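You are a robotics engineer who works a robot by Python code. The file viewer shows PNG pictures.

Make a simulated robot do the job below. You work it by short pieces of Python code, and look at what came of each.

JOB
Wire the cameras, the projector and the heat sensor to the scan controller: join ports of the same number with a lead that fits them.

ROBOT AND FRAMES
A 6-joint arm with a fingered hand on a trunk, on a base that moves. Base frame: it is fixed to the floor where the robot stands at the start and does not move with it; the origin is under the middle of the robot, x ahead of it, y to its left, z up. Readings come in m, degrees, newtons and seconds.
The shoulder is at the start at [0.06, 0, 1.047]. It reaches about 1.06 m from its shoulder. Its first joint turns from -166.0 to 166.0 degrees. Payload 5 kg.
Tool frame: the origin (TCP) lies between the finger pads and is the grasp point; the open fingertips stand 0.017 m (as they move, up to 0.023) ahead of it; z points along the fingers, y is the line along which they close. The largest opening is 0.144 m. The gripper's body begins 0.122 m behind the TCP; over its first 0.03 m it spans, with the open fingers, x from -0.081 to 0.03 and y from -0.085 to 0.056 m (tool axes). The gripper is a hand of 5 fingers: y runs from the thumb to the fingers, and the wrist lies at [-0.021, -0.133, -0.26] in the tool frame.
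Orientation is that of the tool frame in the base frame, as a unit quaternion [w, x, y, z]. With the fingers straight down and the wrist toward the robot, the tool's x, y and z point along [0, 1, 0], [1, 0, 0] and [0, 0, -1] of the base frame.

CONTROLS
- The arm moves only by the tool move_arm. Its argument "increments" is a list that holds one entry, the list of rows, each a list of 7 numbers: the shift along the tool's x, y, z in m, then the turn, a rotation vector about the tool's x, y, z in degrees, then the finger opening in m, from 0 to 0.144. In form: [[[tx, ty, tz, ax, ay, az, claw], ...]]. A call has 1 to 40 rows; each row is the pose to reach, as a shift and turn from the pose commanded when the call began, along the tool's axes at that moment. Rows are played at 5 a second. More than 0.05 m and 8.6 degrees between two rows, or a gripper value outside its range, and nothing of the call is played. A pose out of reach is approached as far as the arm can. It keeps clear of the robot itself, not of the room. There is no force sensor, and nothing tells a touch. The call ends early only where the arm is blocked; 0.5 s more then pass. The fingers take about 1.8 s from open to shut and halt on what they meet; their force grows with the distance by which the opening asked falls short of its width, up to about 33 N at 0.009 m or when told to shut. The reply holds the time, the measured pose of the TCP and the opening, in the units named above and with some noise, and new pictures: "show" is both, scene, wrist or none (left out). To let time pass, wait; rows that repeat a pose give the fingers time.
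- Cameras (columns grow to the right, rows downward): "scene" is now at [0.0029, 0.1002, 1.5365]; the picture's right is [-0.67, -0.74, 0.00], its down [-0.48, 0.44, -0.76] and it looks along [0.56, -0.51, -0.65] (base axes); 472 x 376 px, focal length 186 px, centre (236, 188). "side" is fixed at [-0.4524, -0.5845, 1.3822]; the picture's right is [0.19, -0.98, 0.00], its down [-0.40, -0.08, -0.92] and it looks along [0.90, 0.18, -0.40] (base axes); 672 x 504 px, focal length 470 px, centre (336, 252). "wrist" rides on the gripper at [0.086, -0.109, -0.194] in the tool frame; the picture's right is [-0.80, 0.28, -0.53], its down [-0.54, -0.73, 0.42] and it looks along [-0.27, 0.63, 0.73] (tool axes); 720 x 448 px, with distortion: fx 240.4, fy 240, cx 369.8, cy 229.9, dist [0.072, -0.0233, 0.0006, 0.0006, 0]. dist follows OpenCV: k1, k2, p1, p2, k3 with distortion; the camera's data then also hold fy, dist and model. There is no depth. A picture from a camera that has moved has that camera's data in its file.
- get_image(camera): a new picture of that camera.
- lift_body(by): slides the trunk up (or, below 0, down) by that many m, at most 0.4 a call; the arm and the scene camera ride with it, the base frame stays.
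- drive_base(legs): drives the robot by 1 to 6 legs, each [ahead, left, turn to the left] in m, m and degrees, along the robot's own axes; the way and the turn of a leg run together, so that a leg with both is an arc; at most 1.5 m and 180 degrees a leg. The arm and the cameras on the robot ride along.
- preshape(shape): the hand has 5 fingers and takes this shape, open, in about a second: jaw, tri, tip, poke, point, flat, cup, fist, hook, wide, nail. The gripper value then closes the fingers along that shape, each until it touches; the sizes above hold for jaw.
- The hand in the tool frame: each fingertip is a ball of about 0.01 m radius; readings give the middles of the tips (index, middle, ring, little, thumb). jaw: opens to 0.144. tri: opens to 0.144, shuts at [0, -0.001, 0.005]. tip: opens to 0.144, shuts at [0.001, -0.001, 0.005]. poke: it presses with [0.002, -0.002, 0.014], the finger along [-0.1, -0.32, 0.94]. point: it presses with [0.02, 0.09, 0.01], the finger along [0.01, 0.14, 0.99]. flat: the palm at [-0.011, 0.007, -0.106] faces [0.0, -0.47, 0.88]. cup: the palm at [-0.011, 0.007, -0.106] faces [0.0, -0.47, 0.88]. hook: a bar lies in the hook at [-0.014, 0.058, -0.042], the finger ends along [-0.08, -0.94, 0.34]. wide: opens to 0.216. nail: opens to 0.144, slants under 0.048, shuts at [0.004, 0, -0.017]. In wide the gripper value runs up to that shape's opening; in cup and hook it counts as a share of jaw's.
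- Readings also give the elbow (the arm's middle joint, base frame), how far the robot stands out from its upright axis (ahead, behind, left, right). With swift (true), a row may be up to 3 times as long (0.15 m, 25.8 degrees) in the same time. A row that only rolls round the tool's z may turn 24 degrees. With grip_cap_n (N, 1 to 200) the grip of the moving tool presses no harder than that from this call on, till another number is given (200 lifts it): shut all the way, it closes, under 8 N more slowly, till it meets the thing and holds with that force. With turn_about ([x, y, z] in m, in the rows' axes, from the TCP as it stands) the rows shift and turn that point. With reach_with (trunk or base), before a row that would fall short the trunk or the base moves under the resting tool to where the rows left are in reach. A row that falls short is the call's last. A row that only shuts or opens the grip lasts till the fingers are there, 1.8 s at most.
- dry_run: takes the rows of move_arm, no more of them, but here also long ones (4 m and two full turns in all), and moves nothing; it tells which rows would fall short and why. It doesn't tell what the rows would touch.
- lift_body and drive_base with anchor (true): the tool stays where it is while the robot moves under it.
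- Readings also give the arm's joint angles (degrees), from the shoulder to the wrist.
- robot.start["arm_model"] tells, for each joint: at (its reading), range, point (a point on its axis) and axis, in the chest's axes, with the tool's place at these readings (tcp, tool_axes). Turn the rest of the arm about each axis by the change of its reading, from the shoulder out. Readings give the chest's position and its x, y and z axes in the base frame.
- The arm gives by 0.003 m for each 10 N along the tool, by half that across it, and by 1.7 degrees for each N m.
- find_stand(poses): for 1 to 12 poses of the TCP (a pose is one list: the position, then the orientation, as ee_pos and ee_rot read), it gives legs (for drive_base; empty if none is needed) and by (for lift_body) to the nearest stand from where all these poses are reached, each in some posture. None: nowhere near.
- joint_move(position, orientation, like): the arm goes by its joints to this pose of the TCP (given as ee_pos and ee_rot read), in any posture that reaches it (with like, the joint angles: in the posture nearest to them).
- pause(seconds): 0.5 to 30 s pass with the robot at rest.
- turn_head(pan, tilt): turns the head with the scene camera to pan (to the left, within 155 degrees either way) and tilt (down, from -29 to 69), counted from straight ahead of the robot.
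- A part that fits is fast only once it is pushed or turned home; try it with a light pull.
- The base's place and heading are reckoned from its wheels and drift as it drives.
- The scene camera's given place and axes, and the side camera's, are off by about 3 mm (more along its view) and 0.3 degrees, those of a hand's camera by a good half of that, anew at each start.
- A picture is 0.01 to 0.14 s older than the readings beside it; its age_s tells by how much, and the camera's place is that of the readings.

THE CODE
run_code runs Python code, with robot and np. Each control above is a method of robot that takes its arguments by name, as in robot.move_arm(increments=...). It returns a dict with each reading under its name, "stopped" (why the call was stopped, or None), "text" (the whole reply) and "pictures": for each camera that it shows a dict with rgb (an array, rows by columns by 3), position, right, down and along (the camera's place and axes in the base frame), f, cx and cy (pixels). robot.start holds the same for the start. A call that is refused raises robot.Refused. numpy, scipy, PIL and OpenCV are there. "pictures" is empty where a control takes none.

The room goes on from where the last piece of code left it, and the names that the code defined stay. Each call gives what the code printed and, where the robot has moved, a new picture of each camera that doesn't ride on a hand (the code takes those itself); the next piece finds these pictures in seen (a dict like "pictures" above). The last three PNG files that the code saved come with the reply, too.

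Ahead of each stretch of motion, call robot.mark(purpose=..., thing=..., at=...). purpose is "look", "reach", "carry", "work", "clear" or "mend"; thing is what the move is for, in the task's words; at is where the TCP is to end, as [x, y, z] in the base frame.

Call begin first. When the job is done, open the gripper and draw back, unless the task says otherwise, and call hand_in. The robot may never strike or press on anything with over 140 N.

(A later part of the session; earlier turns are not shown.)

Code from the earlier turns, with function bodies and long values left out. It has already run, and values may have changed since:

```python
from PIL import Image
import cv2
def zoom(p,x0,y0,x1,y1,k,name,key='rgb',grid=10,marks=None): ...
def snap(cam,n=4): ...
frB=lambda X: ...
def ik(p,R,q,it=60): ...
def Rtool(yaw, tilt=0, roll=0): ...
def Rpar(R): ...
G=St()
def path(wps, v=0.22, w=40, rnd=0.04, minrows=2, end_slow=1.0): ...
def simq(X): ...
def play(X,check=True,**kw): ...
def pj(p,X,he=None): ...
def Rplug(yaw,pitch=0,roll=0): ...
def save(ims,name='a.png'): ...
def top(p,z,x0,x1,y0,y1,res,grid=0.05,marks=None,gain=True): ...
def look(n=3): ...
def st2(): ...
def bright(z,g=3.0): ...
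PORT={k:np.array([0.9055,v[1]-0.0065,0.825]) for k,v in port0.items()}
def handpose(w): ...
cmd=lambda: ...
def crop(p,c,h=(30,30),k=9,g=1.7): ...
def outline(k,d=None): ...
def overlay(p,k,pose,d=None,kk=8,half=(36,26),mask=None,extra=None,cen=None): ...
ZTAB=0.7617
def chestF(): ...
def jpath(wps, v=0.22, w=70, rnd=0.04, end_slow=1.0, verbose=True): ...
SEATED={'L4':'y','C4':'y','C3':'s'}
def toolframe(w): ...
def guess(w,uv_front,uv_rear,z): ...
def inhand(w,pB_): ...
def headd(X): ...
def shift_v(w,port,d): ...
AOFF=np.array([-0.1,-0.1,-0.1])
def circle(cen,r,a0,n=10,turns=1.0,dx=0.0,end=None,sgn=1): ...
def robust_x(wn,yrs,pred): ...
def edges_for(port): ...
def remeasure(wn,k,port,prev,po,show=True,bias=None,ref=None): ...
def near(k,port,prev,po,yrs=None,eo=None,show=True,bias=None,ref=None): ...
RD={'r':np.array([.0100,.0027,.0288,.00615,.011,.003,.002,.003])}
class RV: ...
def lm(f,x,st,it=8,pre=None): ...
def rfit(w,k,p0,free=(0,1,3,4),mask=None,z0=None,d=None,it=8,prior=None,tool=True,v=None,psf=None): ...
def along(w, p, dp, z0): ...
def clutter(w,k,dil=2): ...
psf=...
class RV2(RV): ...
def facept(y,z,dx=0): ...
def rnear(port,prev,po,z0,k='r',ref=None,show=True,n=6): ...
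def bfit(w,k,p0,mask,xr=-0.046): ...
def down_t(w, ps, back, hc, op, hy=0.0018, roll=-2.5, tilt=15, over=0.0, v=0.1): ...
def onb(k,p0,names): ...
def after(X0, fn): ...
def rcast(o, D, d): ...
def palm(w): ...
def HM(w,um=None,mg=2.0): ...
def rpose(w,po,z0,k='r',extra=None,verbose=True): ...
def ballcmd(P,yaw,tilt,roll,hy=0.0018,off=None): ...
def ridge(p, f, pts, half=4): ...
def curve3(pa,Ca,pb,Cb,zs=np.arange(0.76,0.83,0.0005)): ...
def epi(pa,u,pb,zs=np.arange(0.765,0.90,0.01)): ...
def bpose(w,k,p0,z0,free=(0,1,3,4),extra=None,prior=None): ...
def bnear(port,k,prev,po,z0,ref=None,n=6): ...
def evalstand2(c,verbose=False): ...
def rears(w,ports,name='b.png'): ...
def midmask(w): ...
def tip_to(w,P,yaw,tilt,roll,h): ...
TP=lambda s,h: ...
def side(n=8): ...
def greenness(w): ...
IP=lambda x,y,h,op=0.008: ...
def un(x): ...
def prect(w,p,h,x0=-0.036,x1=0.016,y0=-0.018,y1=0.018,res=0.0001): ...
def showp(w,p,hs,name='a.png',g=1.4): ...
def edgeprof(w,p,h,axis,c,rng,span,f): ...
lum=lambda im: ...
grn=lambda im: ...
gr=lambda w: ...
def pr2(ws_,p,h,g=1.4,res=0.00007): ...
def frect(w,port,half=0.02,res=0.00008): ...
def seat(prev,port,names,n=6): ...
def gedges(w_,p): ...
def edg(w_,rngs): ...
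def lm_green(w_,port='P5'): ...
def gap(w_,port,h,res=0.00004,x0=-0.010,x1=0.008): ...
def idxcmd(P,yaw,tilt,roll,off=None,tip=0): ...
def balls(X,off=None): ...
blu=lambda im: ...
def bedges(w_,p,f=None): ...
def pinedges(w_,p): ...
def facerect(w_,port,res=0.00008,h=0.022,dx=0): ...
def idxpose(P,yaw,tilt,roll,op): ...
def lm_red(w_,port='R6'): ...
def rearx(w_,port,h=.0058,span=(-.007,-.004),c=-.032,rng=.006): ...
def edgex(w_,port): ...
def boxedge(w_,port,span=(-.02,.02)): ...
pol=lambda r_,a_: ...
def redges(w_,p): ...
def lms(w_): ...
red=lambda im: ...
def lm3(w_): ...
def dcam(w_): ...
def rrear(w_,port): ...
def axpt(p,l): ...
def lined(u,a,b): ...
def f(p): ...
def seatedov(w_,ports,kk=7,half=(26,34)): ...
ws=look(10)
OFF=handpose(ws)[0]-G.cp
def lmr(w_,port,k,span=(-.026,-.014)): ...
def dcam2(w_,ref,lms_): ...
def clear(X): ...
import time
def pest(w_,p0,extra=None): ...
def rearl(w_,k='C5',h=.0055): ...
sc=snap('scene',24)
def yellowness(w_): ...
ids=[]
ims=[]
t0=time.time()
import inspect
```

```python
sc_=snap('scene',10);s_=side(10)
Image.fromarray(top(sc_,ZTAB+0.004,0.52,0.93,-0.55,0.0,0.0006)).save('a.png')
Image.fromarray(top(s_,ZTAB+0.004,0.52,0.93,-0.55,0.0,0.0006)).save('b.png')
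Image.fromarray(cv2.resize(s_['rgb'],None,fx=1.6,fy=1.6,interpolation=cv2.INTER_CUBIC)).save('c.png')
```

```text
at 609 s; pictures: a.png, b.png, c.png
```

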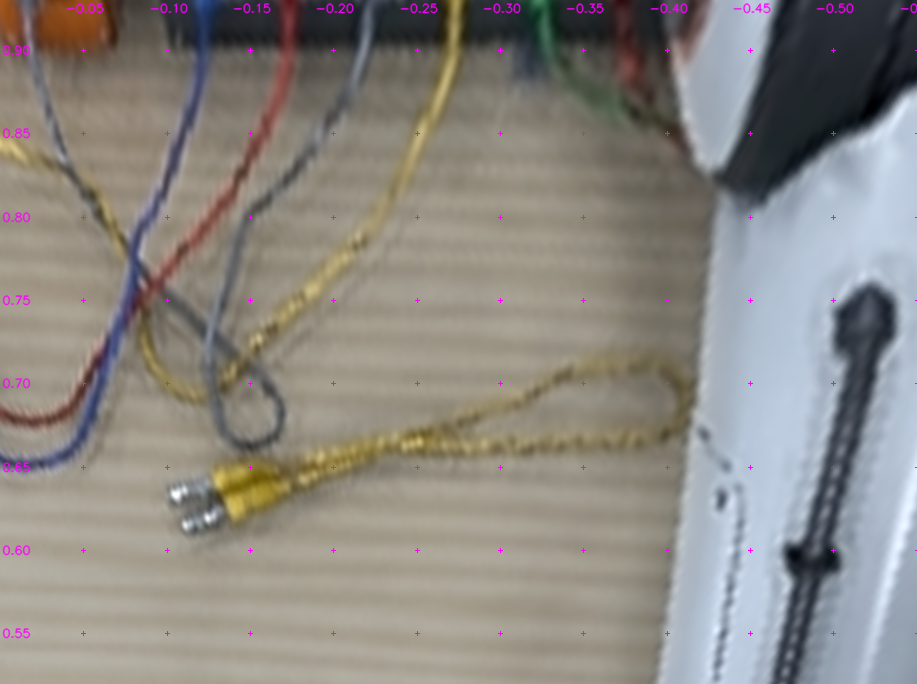

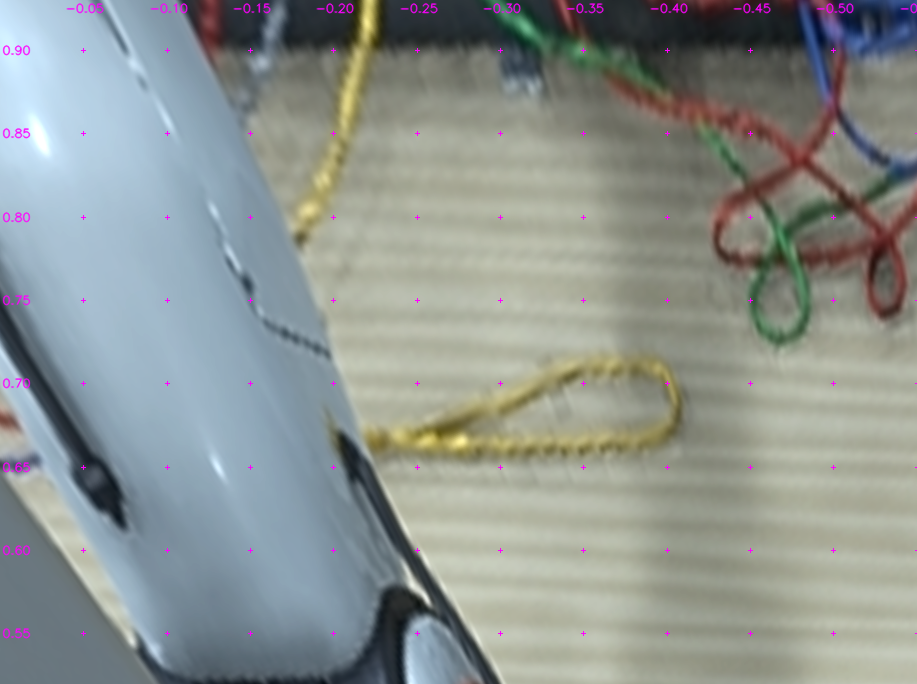

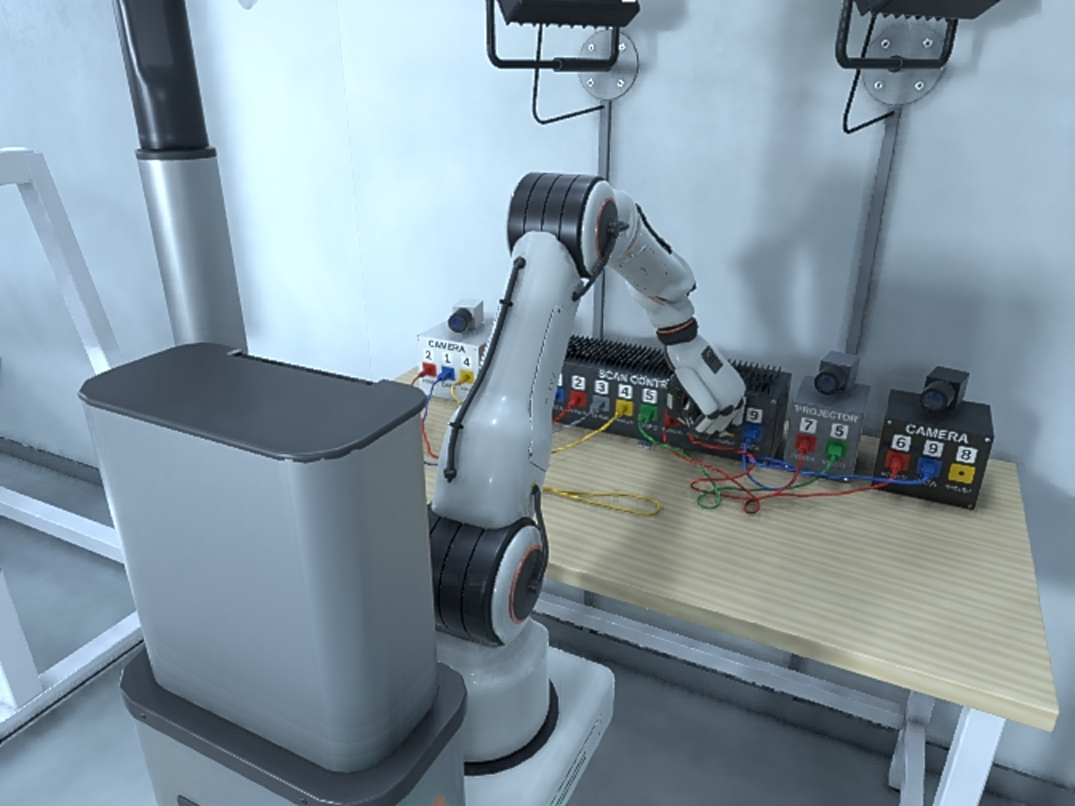

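```python
c0=cmd()
X0=np.array([np.r_[c0[:3]+[0,0,0.001],c0[3:],0.011],np.r_[c0[:3]+[0,0,0.004],c0[3:],0.014],np.r_[c0[:3]+[-0.002,0,0.013],c0[3:],0.016]])
hov=idxpose([0.623,-0.105,ZTAB+0.045],115,0,0,0.030);print(hov)
X=after(X0,lambda:jpath([np.r_[c0[:3]+[-0.035,0,0.055],c0[3:],0.018],np.r_[0.72,-0.25,0.87,60,4,5,0.025],hov],v=0.22,w=70,rnd=[0.03,0.08]))
print(len(X));print(np.c_[X[:,:3].round(3),X[:,3:6].round(0),clear(X).min(1)])
print(simq(X))
Image.fromarray(top(ws,ZTAB+0.003,0.84,0.93,-0.38,-0.26,0.0002,grid=0.02)).save('a.png')
```

```text
[  0.5988  -0.12     0.7904 115.       0.       0.       0.03  ]
rows 23 max turn 8.0 tilt 0.0 12.0 roll 0.0 18.0 {'err': np.float64(0.0), 'smin': np.float64(0.025), 'dq': array([2., 4., 0., 4., 2., 4., 4.]), 'q': array([-33.,  -9.,   0., 142., -27.,  13.,  26.]), 'lo': array([-33.,  -9.,   0.,  88., -45.,  13.,  26.]), 'hi': array([ -2.,  28.,   0., 142., -27.,  71.,  94.])}
26
[[  0.884  -0.399   0.808  -4.     12.     18.      6.   ]
 [  0.884  -0.399   0.811  -4.     12.     18.      6.   ]
 [  0.882  -0.399   0.82   -4.     12.     18.      8.   ]
 [  0.879  -0.399   0.824  -4.     12.     18.     11.   ]
 [  0.87   -0.399   0.835  -4.     12.     18.     19.   ]
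 [  0.856  -0.397   0.851  -3.     12.     17.     34.   ]
 [  0.839  -0.386   0.862   1.     12.     17.     53.   ]
 [  0.823  -0.369   0.864   8.     11.     15.     58.   ]
 [  0.808  -0.352   0.865  16.     10.     14.     63.   ]
 [  0.793  -0.334   0.866  23.      9.     12.     69.   ]
 [  0.777  -0.317   0.867  31.      8.     11.     75.   ]
 [  0.762  -0.299   0.867  38.      7.      9.     83.   ]
 [  0.747  -0.281   0.866  46.      6.      8.     91.   ]
 [  0.732  -0.264   0.864  54.      6.      7.    101.   ]
 [  0.717  -0.248   0.86   61.      5.      6.    111.   ]
 [  0.703  -0.232   0.855  68.      4.      6.    122.   ]
 [  0.69   -0.218   0.849  74.      4.      5.    134.   ]
 [  0.677  -0.204   0.842  80.      3.      5.    146.   ]
 [  0.665  -0.191   0.834  85.      3.      4.    159.   ]
 [  0.653  -0.178   0.826  91.      3.      4.    172.   ]
 [  0.641  -0.165   0.818  96.      2.      3.    186.   ]
 [  0.629  -0.152   0.81  102.      2.      2.    201.   ]
 [  0.617  -0.139   0.802 107.      1.      1.    216.   ]
 [  0.607  -0.129   0.796 111.      1.      1.    229.   ]
 [  0.601  -0.122   0.792 114.      0.      0.    237.   ]
 [  0.599  -0.12    0.79  115.      0.      0.    240.   ]]
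{'err': np.float64(0.0001), 'smin': np.float64(0.025), 'dq': array([2., 4., 0., 4., 2., 4., 4.]), 'q': array([-33.,  -9.,   0., 142., -27.,  13.,  26.]), 'lo': array([-33.,  -9.,   0.,  87., -45.,  13.,  26.]), 'hi': array([ -2.,  30.,   0., 142., -27.,  71.,  95.])}
at 609 s; pictures: a.png
```

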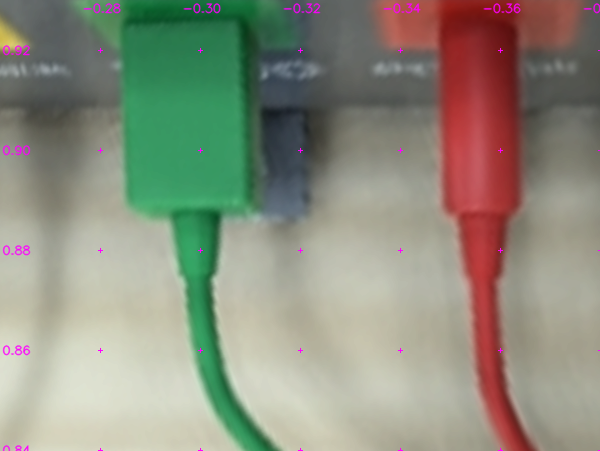

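```python
qh=np.array([-33.,-9,0,142,-27,13,26])
c_,Rch=chestF()
for P in ([0.623,-0.105,ZTAB+0.011],[0.60,-0.16,ZTAB+0.011]):
  for yaw in (105,115,130):
    for tilt in (0,6,13):
        x=idxpose(P,yaw,tilt,0,0.03);q,e,sv=ik(Rch.T@(x[:3]-c_),Rch.T@Rtool(*x[3:6]),qh.copy(),200);print(P[:2],yaw,tilt,q.round(),round(e,4),round(sv,3))
print([ (j['range']) for j in robot.start['arm_model']['joints']] if isinstance(robot.start['arm_model'],dict) and 'joints' in robot.start['arm_model'] else robot.start['arm_model'])
```

```text
[0.623, -0.105] 105 0 [-38.  -4.   0. 143. -71.  17.  80.] 0.0 0.031
[0.623, -0.105] 105 6 [-33.  -4.   0. 145. -67.   8.  81.] 0.0 0.014
[0.623, -0.105] 105 13 [-28.  -4.   0. 146. -76.  -3.  95.] 0.0001 0.005
[0.623, -0.105] 115 0 [-32.  -4.   0. 143. -50.   7.  53.] 0.0 0.012
[0.623, -0.105] 115 6 [-28.  -4.   0. 144.  50.   5. -47.] 0.0001 0.008
[0.623, -0.105] 115 13 [-22.  -3.   0. 144.  81.  14. -83.] 0.0 0.025
[0.623, -0.105] 130 0 [-25.  -3.   0. 142.  60.  12. -78.] 0.0 0.022
[0.623, -0.105] 130 6 [-21.  -1.   0. 141.  65.  20. -87.] 0.0 0.036
[0.623, -0.105] 130 13 [-16.   2.   0. 139.  66.  29. -92.] 0.0 0.054
[0.6, -0.16] 105 0 [-31. -12.   0. 147. -64.  13.  70.] 0.0539 0.023
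[0.6, -0.16] 105 6 [-26. -13.   0. 147. -26.   4.  36.] 0.0693 0.007
[0.6, -0.16] 105 13 [-19. -12.   0. 147.  80.   9. -74.] 0.0817 0.016
[0.6, -0.16] 115 0 [-25. -12.   0. 147.   0.   5.  -3.] 0.0525 0.008
[0.6, -0.16] 115 6 [-20. -11.   0. 147.  63.  10. -69.] 0.0514 0.018
[0.6, -0.16] 115 13 [-13.  -9.   0. 147.  75.  20. -87.] 0.045 0.036
[0.6, -0.16] 130 0 [-17.  -9.   0. 147.  62.  17. -90.] 0.0194 0.031
[0.6, -0.16] 130 6 [-12.  -7.   0. 147.  63.  26. -95.] 0.0 0.047
[0.6, -0.16] 130 13 [ -7.  -3.   0. 145.  62.  35. -99.] 0.0 0.066
{'at': [-36.23, -17.36, 0.0, 119.11, -43.26, 58.85, 32.95], 'range': [[-164.0, 164.0], [-84.0, 118.0], [0.0, 0.0], [2.0, 147.0], [-164.0, 164.0], [-164.0, 164.0], [-172.0, 172.0]], 'point': [[0.0598, -0.0007, -0.1714], [0.0597, -0.0008, 0.0003], [0.0342, -0.0196, 0.1015], [0.0047, -0.0414, 0.3495], [0.1148, 0.0393, 0.3612], [0.3351, 0.2008, 0.3046], [0.3772, 0.2008, 0.2487]], 'axis': [[0.0003, 0.0008, -1.0], [-0.5911, 0.8066, 0.0005], [0.0, 0.0, 0.0], [-0.5911, 0.8066, 0.0005], [0.7898, 0.5788, -0.203], [-0.075, 0.7272, -0.6823], [0.6021, 0.0008, -0.7984]], 'slides': [False, False, False, False, False, False, False], 'tcp': [0.4685, 0.2223, 0.0444], 'tool_axes': [[-0.0001, 1.0, 0.0009], [1.0, 0.0001, 0.0003], [0.0003, 0.0009, -1.0]]}
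at 609 s; pictures: none, as the robot has not moved
```

```python
def qfor(x,q0s=([-33.,-9,0,140,-60,20,70],[-20.,-3,0,140,65,25,-87]),dz=0):
    out=[]
    for q0 in q0s:
        q,e,sv=ik(Rch.T@(x[:3]-c_-[0,0,dz]),Rch.T@Rtool(*x[3:6]),np.array(q0),200);out.append((round(e,3),q,sv))
    e,q,sv=min(out,key=lambda a:(a[0],a[1][5]<0));return q.round()[[0,1,3,4,5,6]],e
for nm,P,yaws in (('YF',[0.640,-0.149],(90,100,108)),('YN',[0.622,-0.158],(100,112,125,135)),('YN2',[0.612,-0.158],(125,135,145))):
    for yaw in yaws:
        print(nm,yaw,[(t,)+qfor(ballcmd(P+[ZTAB+0.0115],yaw,t,0)) for t in (0,10)])
print([k for k in G.r.keys()]);print(G.r['text'][:1500])
```

```text
YF 90 [(0, array([-34.,   0., 139., -73.,  25.,  87.]), np.float64(0.0)), (10, array([-27.,  -2., 143., -81.,  10., 103.]), np.float64(0.0))]
YF 100 [(0, array([-30.,  -1., 140., -69.,  15.,  77.]), np.float64(0.0)), (10, array([-23.,  -1., 142.,  13.,   1.,   2.]), np.float64(0.0))]
YF 108 [(0, array([-27.,  -1., 140., -53.,   7.,  56.]), np.float64(0.0)), (10, array([-19.,  -0., 141.,  75.,   9., -72.]), np.float64(0.0))]
YN 100 [(0, array([-30.,  -4., 143., -70.,  15.,  78.]), np.float64(0.0)), (10, array([-23.,  -4., 146.,  27.,   1., -12.]), np.float64(0.0))]
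YN 112 [(0, array([-25.,  -4., 143., -26.,   4.,  25.]), np.float64(0.0)), (10, array([-17.,  -3., 144.,  75.,  13., -80.]), np.float64(0.0))]
YN 125 [(0, array([-20.,  -3., 142.,  61.,  12., -79.]), np.float64(0.0)), (10, array([-13.,   1., 140.,  66.,  26., -91.]), np.float64(0.0))]
YN 135 [(0, array([-16.,  -1., 140.,  62.,  21., -95.]), np.float64(0.0)), (10, array([-10.,   4., 136.,  59.,  34., -98.]), np.float64(0.0))]
YN2 125 [(0, array([-20.,  -4., 143.,  61.,  12., -78.]), np.float64(0.0)), (10, array([-13.,  -1., 142.,  67.,  25., -91.]), np.float64(0.0))]
YN2 135 [(0, array([-17.,  -2., 141.,  62.,  21., -95.]), np.float64(0.0)), (10, array([-11.,   2., 138.,  60.,  34., -99.]), np.float64(0.0))]
YN2 145 [(0, array([ -14.,    0.,  139.,   58.,   30., -106.]), np.float64(0.0)), (10, array([  -9.,    6.,  134.,   52.,   42., -105.]), np.float64(0.0))]
['stopped', 'text', 't', 'ee_pos', 'ee_rot', 'opening', 'shape', 'fingertips', 'joint angles', 'elbow', "joints allow a turn about the tool's z of", 'trunk travel left (down, up)', 'robot x, y, heading', 'stands out', 'chest position', 'chest axes', 'head pan, tilt', 'pictures']
t: 609.4
ee_pos: [0.746, -0.625, 0.8084]
ee_rot: [-0.132, 0.966, -0.182, 0.128]
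opening: 0.0044
shape: nail
fingertips: [[0.0047, 0.0121, -0.0161], [-0.0117, -0.0027, -0.083], [-0.0347, -0.0057, -0.0939], [-0.0529, -0.008, -0.1007], [0.0041, -0.0152, -0.0181]]
joint angles: [-2.0, 29.5, 0.0, 86.9, -43.2, 67.9, 94.5]
elbow: [0.3198, -0.4588, 1.2345]
joints allow a turn about the tool's z of: [140.0, -60.0]
trunk travel left (down, up): [-0.357, 0.233]
robot x, y, heading: [0.0566, -0.3943, -15.8]
stands out: [0.789, 0.319, 0.319, 0.319]
chest position: [0.06, -0.3911, 0.9468]
chest axes: [[0.961, -0.2766, -0.0014], [0.2766, 0.961, -0.0003], [0.0015, -0.0001, 1.0]]
head pan, tilt: [-42.3, 40.7]
at 609 s; pictures: none, as the robot has not moved
```

```python
c0=cmd()
hov=idxpose([0.640,-0.145,ZTAB+0.045],132,3,0,0.026);print(hov)
X=after(X0,lambda:jpath([np.r_[c0[:3]+[-0.035,0,0.055],c0[3:],0.018],np.r_[0.66,-0.20,0.85,122,4,2,0.025],hov],v=0.22,w=80,rnd=[0.03,0.05]))
print(len(X));print(np.c_[X[:,:3].round(3),X[:,3:6].round(0),clear(X).min(1)][::2])
print(simq(X))
```

```text
[  0.6218  -0.1637   0.7903 132.       3.       0.       0.026 ]
rows 25 max turn 7.7 tilt 3.0 15.0 roll 0.0 26.0 {'err': np.float64(0.0), 'smin': np.float64(0.05), 'dq': array([1., 4., 0., 3., 6., 2., 9.]), 'q': array([-15.,  -5.,   0., 138.,  48.,  26., -80.]), 'lo': array([-15.,  -7.,   0.,  88., -44.,  26., -80.]), 'hi': array([  0.,  28.,   0., 138.,  48.,  71.,  94.])}
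28
[[  0.884  -0.399   0.808  -4.     12.     18.      6.   ]
 [  0.882  -0.399   0.82   -4.     12.     18.      8.   ]
 [  0.867  -0.399   0.84   -4.     12.     18.     23.   ]
 [  0.832  -0.382   0.861   6.     10.     20.     50.   ]
 [  0.81   -0.359   0.86   21.      9.     24.     50.   ]
 [  0.789  -0.336   0.858  36.     10.     25.     52.   ]
 [  0.767  -0.313   0.857  52.     12.     25.     59.   ]
 [  0.745  -0.29    0.856  68.     14.     23.     70.   ]
 [  0.723  -0.267   0.854  83.     15.     18.     88.   ]
 [  0.701  -0.244   0.853  97.     13.     13.    113.   ]
 [  0.68   -0.221   0.85  110.     10.      7.    145.   ]
 [  0.658  -0.199   0.839 121.      6.      3.    178.   ]
 [  0.637  -0.178   0.814 128.      4.      1.    208.   ]
 [  0.623  -0.165   0.793 132.      3.      0.    221.   ]]
{'err': np.float64(0.0001), 'smin': np.float64(0.05), 'dq': array([1., 4., 0., 3., 6., 2., 9.]), 'q': array([-15.,  -5.,   0., 138.,  48.,  26., -80.]), 'lo': array([-15.,  -7.,   0.,  87., -44.,  26., -80.]), 'hi': array([  0.,  30.,   0., 138.,  48.,  71.,  95.])}
at 609 s; pictures: none, as the robot has not moved
```

```python
robot.mark(purpose='clear',thing='red lead in port 7 of the scan controller',at=frB(X[4,:3]).tolist())
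play(X[:3],grip_cap_n=5) if False else None
robot.mark(purpose='reach',thing='yellow lead, plug for port 8 of the scan controller',at=frB(X[-1,:3]).tolist()) if False else None
# one flowing call for the release, then the flight
robot.mark(purpose='clear',thing='red lead in port 7 of the scan controller',at=frB(X0[-1,:3]).tolist())
play(X[:3],grip_cap_n=5)
robot.mark(purpose='reach',thing='yellow lead, plug for port 8 of the scan controller',at=frB(X[-1,:3]).tolist())
play(X[3:])
w=look(8);w['corr']=np.zeros(6);wh=w;st2()
print('hand-cmd',((handpose(w)[0]-G.cp)*1000).round(2))
Image.fromarray(cv2.resize(bright(w['rgb'],1.2),None,fx=1.6,fy=1.6,interpolation=cv2.INTER_CUBIC)).save('a.png')
Image.fromarray(top(w,ZTAB+0.0064,0.57,0.72,-0.22,-0.07,0.0002,grid=0.01)).save('b.png')
```

```text
t 617.1 tcp [ 0.6224 -0.1658  0.7905] [132.25   2.83   0.33] dev mm [ 0.7 -2.1  0.2] [ 0.25 -0.17  0.33] open 0.0257 tips [  3.3  23.6 -16.    3.  -25.3 -17.6]
hand-cmd [ 1.07 -1.07 -0.78]
at 617 s; pictures: scene, side, a.png, b.png
```

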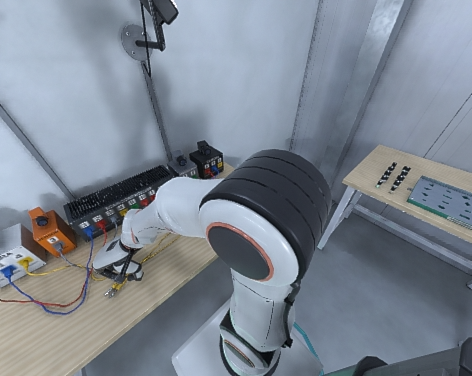

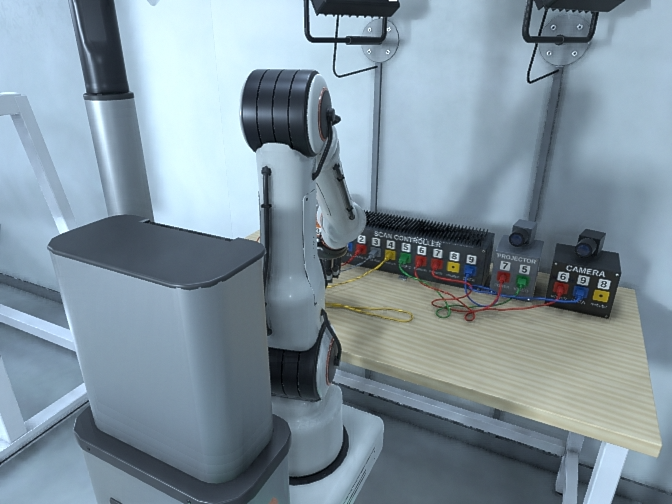

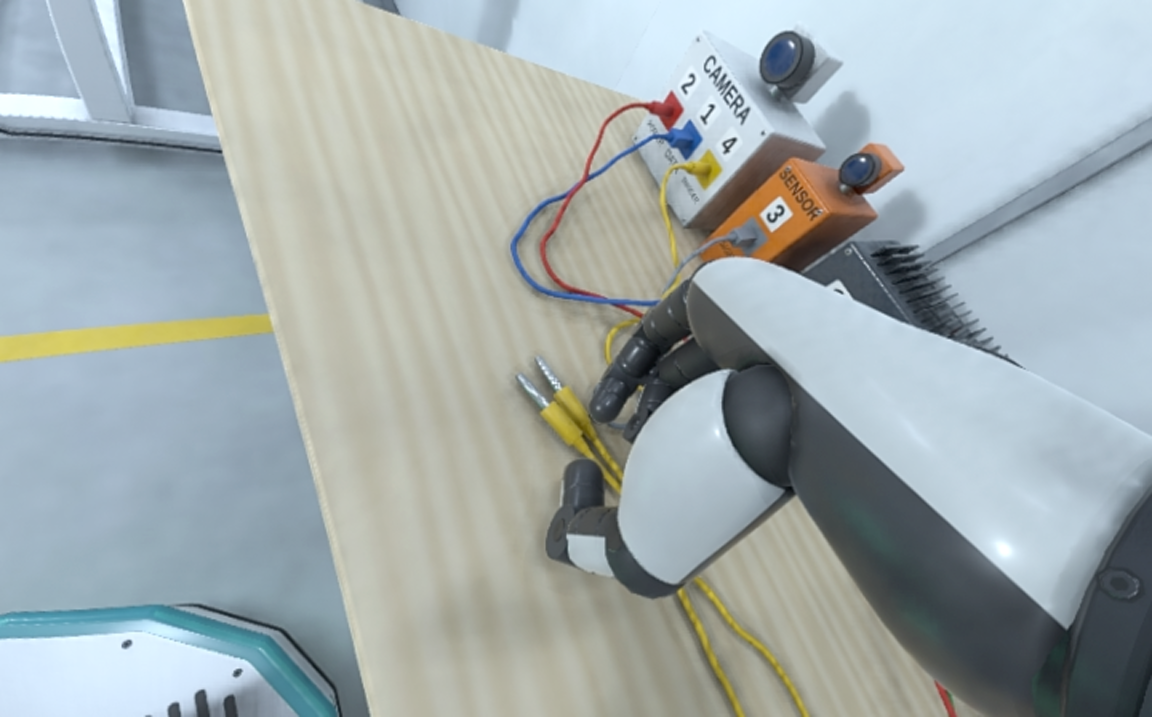

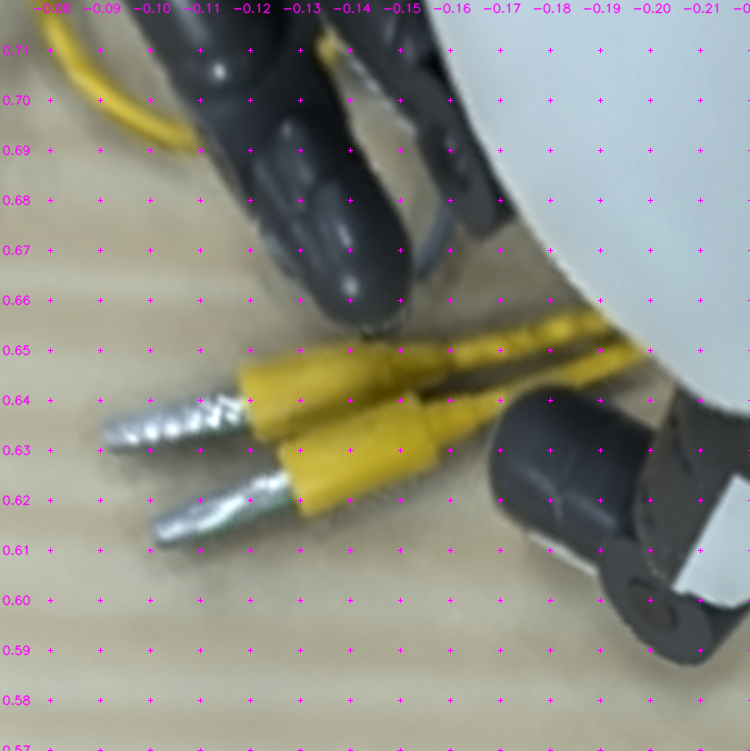

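```python
OFF_box=OFF.copy();OFF=handpose(wh)[0]-G.cp
from scipy.ndimage import binary_dilation
def plugmask(w_,k,p,dil=0):
    m=np.zeros(w_['rgb'].shape[:2],np.uint8);R=Rplug(*p[3:])
    for o in outline(k,None): cv2.fillConvexPoly(m,cv2.convexHull((pj(w_,o@R.T+p[:3])*16).astype(np.int32)),1,cv2.LINE_8,4)
    return binary_dilation(m>0,iterations=dil) if dil else m>0
pN=np.array([0.624,-0.128,ZTAB+0.0064,110,0,0]);pF=np.array([0.639,-0.120,ZTAB+0.0064,102,0,0])
for i in range(2):
    pN,r1=bfit(wh,'y',pN,HM(wh)|plugmask(wh,'y',pF,1));pF,r2=bfit(wh,'y',pF,HM(wh)|plugmask(wh,'y',pN,1))
print(pN,r1,pF,r2)
save([overlay(wh,'y',pN,kk=9),overlay(wh,'y',pF,kk=9)])
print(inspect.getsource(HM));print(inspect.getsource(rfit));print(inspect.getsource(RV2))
```

```text
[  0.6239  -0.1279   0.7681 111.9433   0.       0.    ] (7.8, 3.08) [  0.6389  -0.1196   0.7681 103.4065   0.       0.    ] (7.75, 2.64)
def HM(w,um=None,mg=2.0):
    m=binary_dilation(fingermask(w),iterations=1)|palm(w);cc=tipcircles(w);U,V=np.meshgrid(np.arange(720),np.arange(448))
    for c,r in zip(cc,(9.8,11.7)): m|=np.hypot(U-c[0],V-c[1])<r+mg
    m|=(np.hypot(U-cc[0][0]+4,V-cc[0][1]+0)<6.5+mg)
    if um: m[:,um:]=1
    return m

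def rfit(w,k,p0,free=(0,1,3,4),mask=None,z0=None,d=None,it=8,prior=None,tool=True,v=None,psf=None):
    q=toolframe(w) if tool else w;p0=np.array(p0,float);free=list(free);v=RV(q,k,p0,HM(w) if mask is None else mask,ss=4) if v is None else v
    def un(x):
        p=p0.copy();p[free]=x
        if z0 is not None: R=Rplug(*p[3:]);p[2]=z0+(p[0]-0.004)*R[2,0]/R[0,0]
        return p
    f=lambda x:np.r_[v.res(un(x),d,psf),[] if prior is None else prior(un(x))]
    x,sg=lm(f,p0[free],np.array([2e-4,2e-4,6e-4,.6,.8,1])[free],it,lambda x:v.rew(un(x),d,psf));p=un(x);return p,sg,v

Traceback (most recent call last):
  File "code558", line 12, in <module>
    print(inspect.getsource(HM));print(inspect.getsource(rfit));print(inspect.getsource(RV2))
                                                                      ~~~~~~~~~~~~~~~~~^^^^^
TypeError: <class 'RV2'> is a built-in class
at 617 s; pictures: a.png
```

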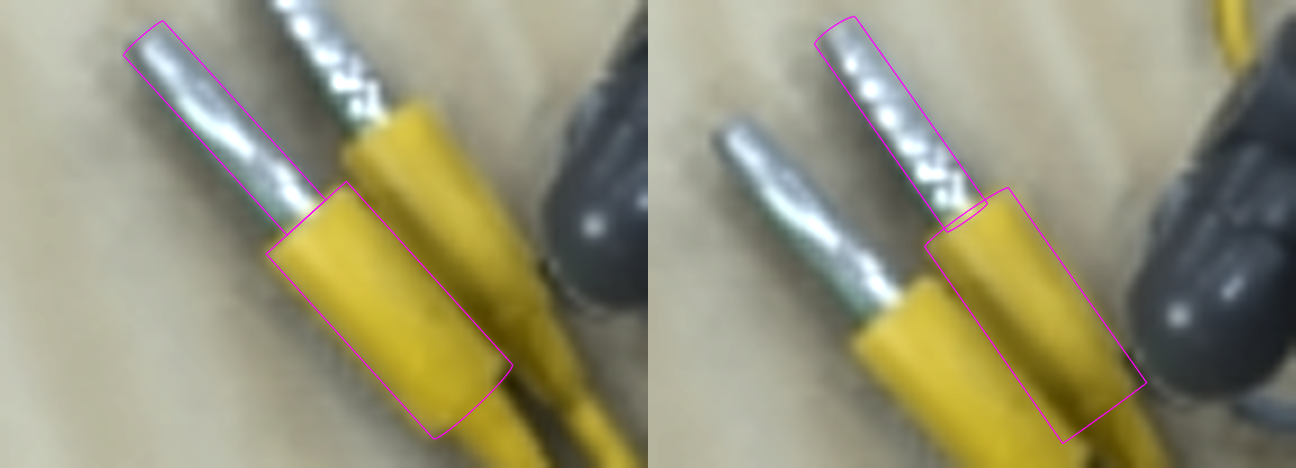

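```python
def dirv(a): return np.array([np.cos(np.radians(a)),np.sin(np.radians(a)),0])
tN=pN[:3]+0.029*dirv(pN[3]);P0=tN-0.004*dirv(pN[3])+0.0098*dirv(pN[3]-90);print(P0,(P0-pF[:3])@dirv(pF[3]+90))
hz=lambda P,h:np.r_[P[:2],ZTAB+h]
P1=P0+0.014*dirv(207);P2=P1+0.016*dirv(222)
X1=path([idxpose(hz(P0,0.030),132,3,0,0.024),idxpose(hz(P0,0.0115),132,3,0,0.024)],v=0.10,rnd=0.008,end_slow=1.6)
sv=(G.cp.copy(),G.cpar.copy(),G.copen);G.cp,G.cpar,G.copen=X1[-1][:3].copy(),X1[-1][3:6].copy(),X1[-1][6]
X2=path([idxpose(hz(P1,0.0115),132,3,0,0.024),idxpose(hz(P2,0.0115),132,3,0,0.024)],v=0.04,rnd=0.007);G.cp,G.cpar,G.copen=sv
X=np.vstack([X1,X2]);print(len(X),simq(X));print((balls(X)*1000).round(1))
```

```text
[ 0.6236 -0.101   0.7681] 0.010598335116436163
14 {'err': np.float64(0.0001), 'smin': np.float64(0.032), 'dq': array([3., 1., 0., 1., 5., 3., 4.]), 'q': array([-22.,  -5.,   0., 144.,  63.,  18., -87.]), 'lo': array([-23.,  -5.,   0., 138.,  46.,  18., -87.]), 'hi': array([-14.,  -0.,   0., 144.,  63.,  27., -75.])}
[[ 637.6 -143.4   42.8  601.6 -176.5   44.4]
 [ 634.3 -132.4   39.5  598.3 -165.4   41.1]
 [ 629.5 -116.1   34.6  593.4 -149.1   36.1]
 [ 625.6 -103.2   29.4  589.5 -136.2   30.9]
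 [ 624.8 -100.6   19.7  588.7 -133.6   21.3]
 [ 624.8 -100.6   13.5  588.7 -133.6   15. ]
 [ 624.8 -100.6   11.4  588.7 -133.6   13. ]
 [ 623.6 -101.2   11.4  587.5 -134.2   13. ]
 [ 619.9 -103.1   11.4  583.8 -136.1   13. ]
 [ 614.  -106.4   11.4  578.  -139.4   13. ]
 [ 608.1 -110.7   11.4  572.1 -143.7   13. ]
 [ 603.9 -114.6   11.4  567.8 -147.6   13. ]
 [ 601.3 -116.9   11.4  565.2 -149.9   13. ]
 [ 600.5 -117.6   11.4  564.4 -150.6   13. ]]
at 617 s; pictures: none, as the robot has not moved
```

```python
robot.mark(purpose='work',thing='yellow lead: push its two plugs apart',at=frB(X[-1,:3]).tolist())
play(X)
w=look(8);w['corr']=np.zeros(6);w1=w;st2()
print('hand-cmd',((handpose(w)[0]-G.cp)*1000).round(2))
Image.fromarray(crop(w,(365,270),(70,55),7,1.3)).save('a.png')
Image.fromarray(top(w,ZTAB+0.0064,0.55,0.70,-0.22,-0.07,0.0002,grid=0.01)).save('b.png')
```

```text
t 620.5 tcp [ 0.5826 -0.1357  0.759 ] [132.3    3.05   0.29] dev mm [-0.9 -1.5  1.3] [0.3  0.05 0.29] open 0.0257 tips [  3.3  23.6 -16.    2.2 -23.2 -18.4]
hand-cmd [-0.55 -0.47  0.35]
at 621 s; pictures: scene, side, a.png, b.png
```

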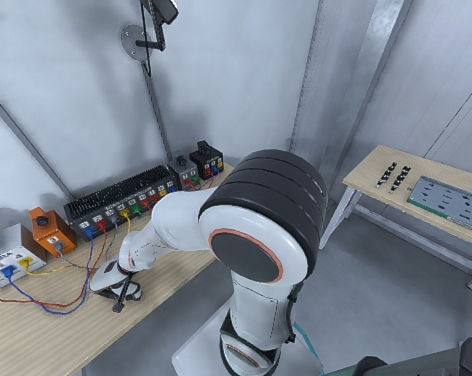

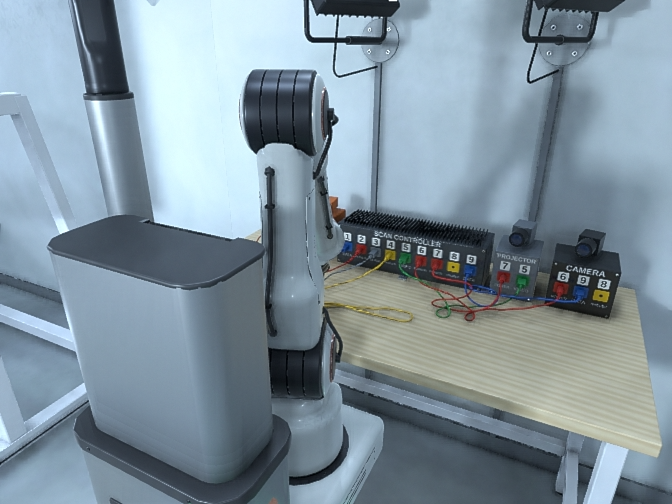

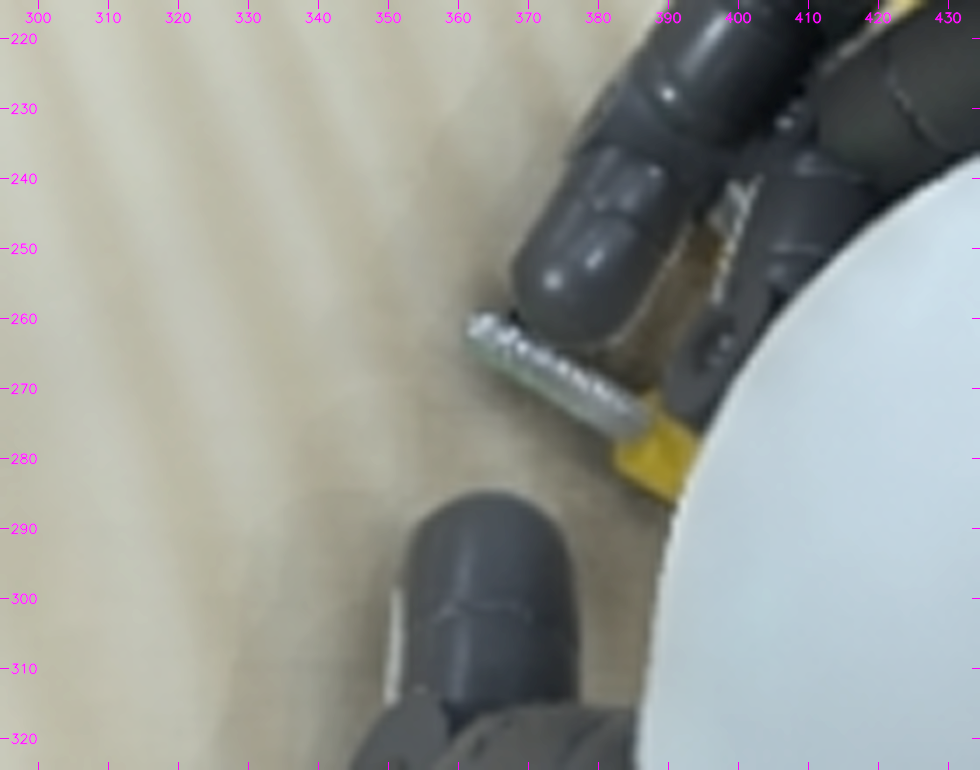

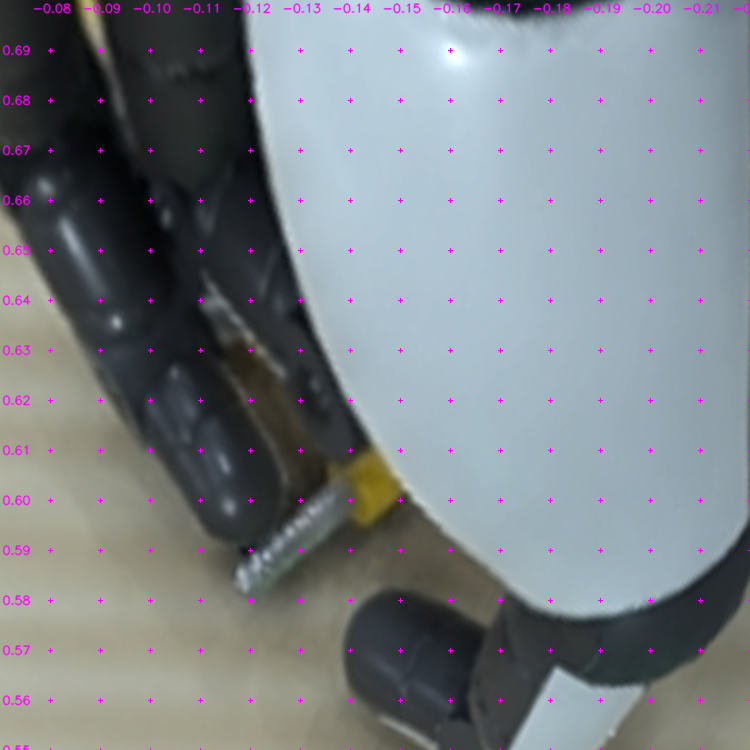

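```python
p=np.array([0.6005,-0.139,ZTAB+0.0064,127.5,0,0])
m=HM(w1);m[:272,388:]=1
pN1,r1=bfit(w1,'y',p,m);print(pN1,r1)
save([overlay(w1,'y',pN1,kk=10,mask=m),overlay(w1,'y',p,kk=10)])
g=pN1[:3]-0.021*dirv(pN1[3]);print(g,((g+0.0175*dirv(pN1[3]-90))-pF[:3])@dirv(pF[3]+90))
```

```text
[  0.6012  -0.1391   0.7681 129.6057   0.       0.    ] (9.35, 2.04)
[ 0.6145 -0.1552  0.7681] 0.016283748092104342
at 621 s; pictures: a.png
```

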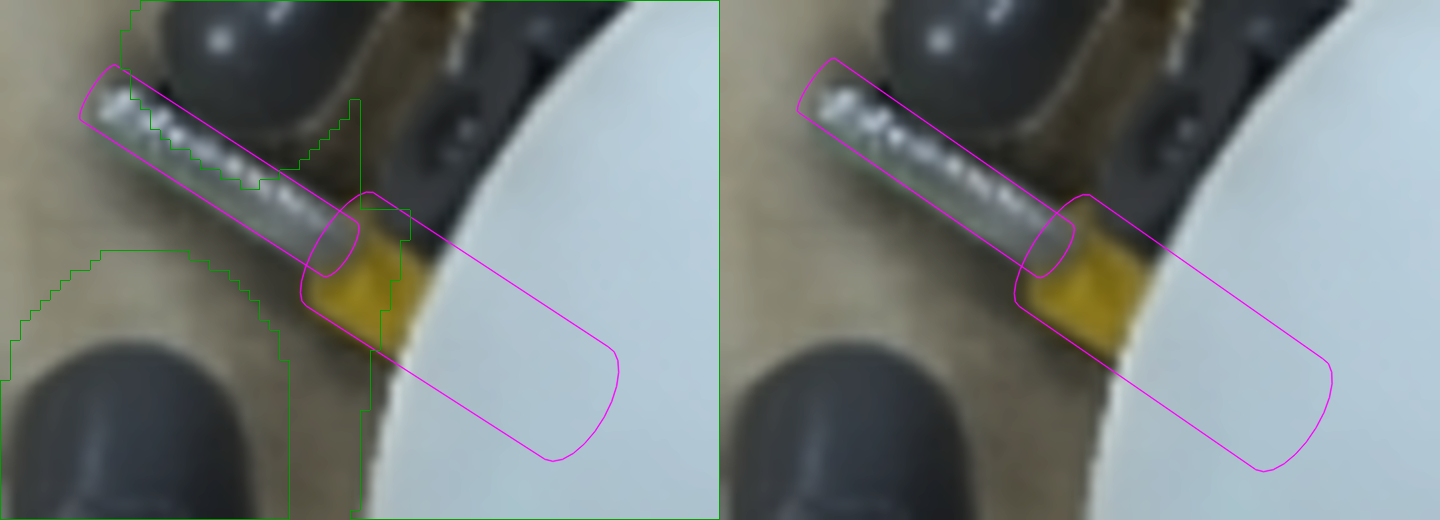

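```python
OFF=0.5*(OFF+handpose(w1)[0]-G.cp);print(OFF)
a=129.0;sh=np.array([0.6009,-0.139,0]);nr=dirv(a-90)
A=sh+0.010*dirv(a)+0.0175*nr;B=sh-0.021*dirv(a)+0.0178*nr
X=path([idxpose(hz(A,0.0125),130.5,3,0,0.021),idxpose(hz(B,0.0125),129,3,0,0.020)],v=0.05,rnd=0.005,end_slow=1.3)
print(len(X),simq(X));print((balls(X)*1000).round(1))
robot.mark(purpose='reach',thing='yellow lead, plug for port 8 of the scan controller',at=frB(X[-1,:3]).tolist())
play(X)
w=look(10);w['corr']=np.zeros(6);w2=w;st2()
print('hand-cmd',((handpose(w)[0]-G.cp)*1000).round(2))
pN2,r1=bfit(w2,'y',pN1,HM(w2)|plugmask(w2,'y',pF,1));print(pN2,r1);ih=inhand(w2,pN2);print((ih[:3]*1000).round(2),ih[3:].round(1))
save([crop(w,(365,270),(50,40),7,1.3),overlay(w2,'y',pN2,kk=7,half=(50,40),cen=(365,270))])
```

```text
[ 0.0003 -0.0008 -0.0002]
8 {'err': np.float64(0.0001), 'smin': np.float64(0.033), 'dq': array([1., 1., 0., 1., 2., 1., 1.]), 'q': array([-17.,  -2.,   0., 141.,  62.,  20., -88.]), 'lo': array([-21.,  -5.,   0., 141.,  61.,  18., -88.]), 'hi': array([-17.,  -2.,   0., 144.,  63.,  20., -86.])}
[[ 601.4 -117.6   12.   567.3 -149.7   14.3]
 [ 606.5 -118.3   12.2  572.  -150.    14.5]
 [ 613.6 -122.4   12.4  578.7 -153.6   14.7]
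 [ 619.6 -129.4   12.4  584.4 -160.3   14.7]
 [ 624.5 -135.1   12.4  589.1 -165.8   14.7]
 [ 628.  -139.2   12.4  592.5 -169.7   14.7]
 [ 630.  -141.7   12.4  594.5 -172.1   14.7]
 [ 630.7 -142.5   12.4  595.1 -172.9   14.7]]
t 622.4 tcp [ 0.6154 -0.1604  0.7608] [129.64   3.24  -0.01] dev mm [ 1.7 -1.9  2.6] [ 0.64  0.24 -0.01] open 0.0207 tips [  4.7  20.3 -16.6   2.8 -22.1 -17.4]
hand-cmd [ 2.1  -0.91  1.66]
[  0.6039  -0.138    0.7681 129.1527   0.       0.    ] (7.12, 5.96)
[24.48 -4.48  6.91] [-0.5 -3.3  0. ]
at 622 s; pictures: scene, side, a.png
```

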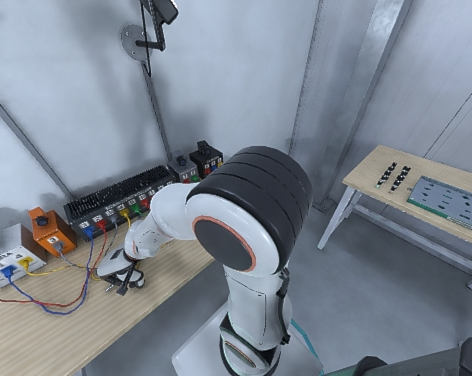

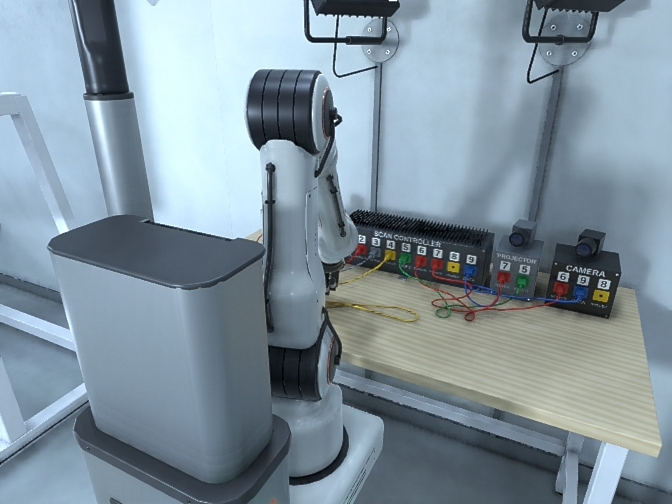

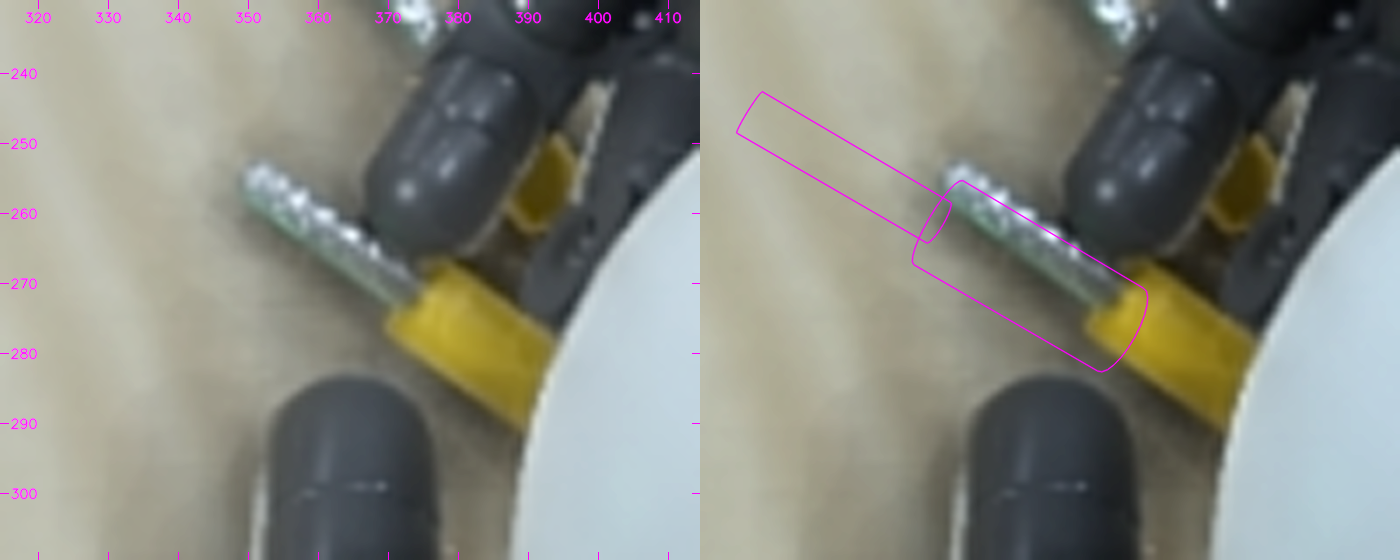

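```python
g_=guess(w2,(372.5,272),(388,283),ZTAB+0.0064);p=np.array([g_[0],g_[1],ZTAB+0.0064,g_[2],0,0]);print(p)
m=HM(w2);m[:265,380:]=1
pN2,r1=bfit(w2,'y',p,m);print(pN2,r1);ih=inhand(w2,pN2);print((ih[:3]*1000).round(2),ih[3:].round(1))
save([overlay(w2,'y',pN2,kk=7,half=(50,50),cen=(375,260)),overlay(w2,'y',pF,kk=7,half=(50,50),cen=(375,260))])
Image.fromarray(cv2.resize(bright(w2['rgb'],1.2),None,fx=1.6,fy=1.6,interpolation=cv2.INTER_CUBIC)).save('b.png')
sc_=snap('scene',10);s_=side(10)
Image.fromarray(np.hstack([top(sc_,ZTAB+0.004,0.55,0.80,-0.47,-0.05,0.0006),top(s_,ZTAB+0.004,0.55,0.80,-0.47,-0.05,0.0006)])).save('c.png')
```

```text
[  0.6229  -0.1564   0.7681 123.8724   0.       0.    ]
[  0.6246  -0.1562   0.7681 122.4509   0.       0.    ] (9.15, 2.37)
[-2.68 -8.84  8.46] [-7.2 -3.3 -0.4]
at 622 s; pictures: a.png, b.png, c.png
```

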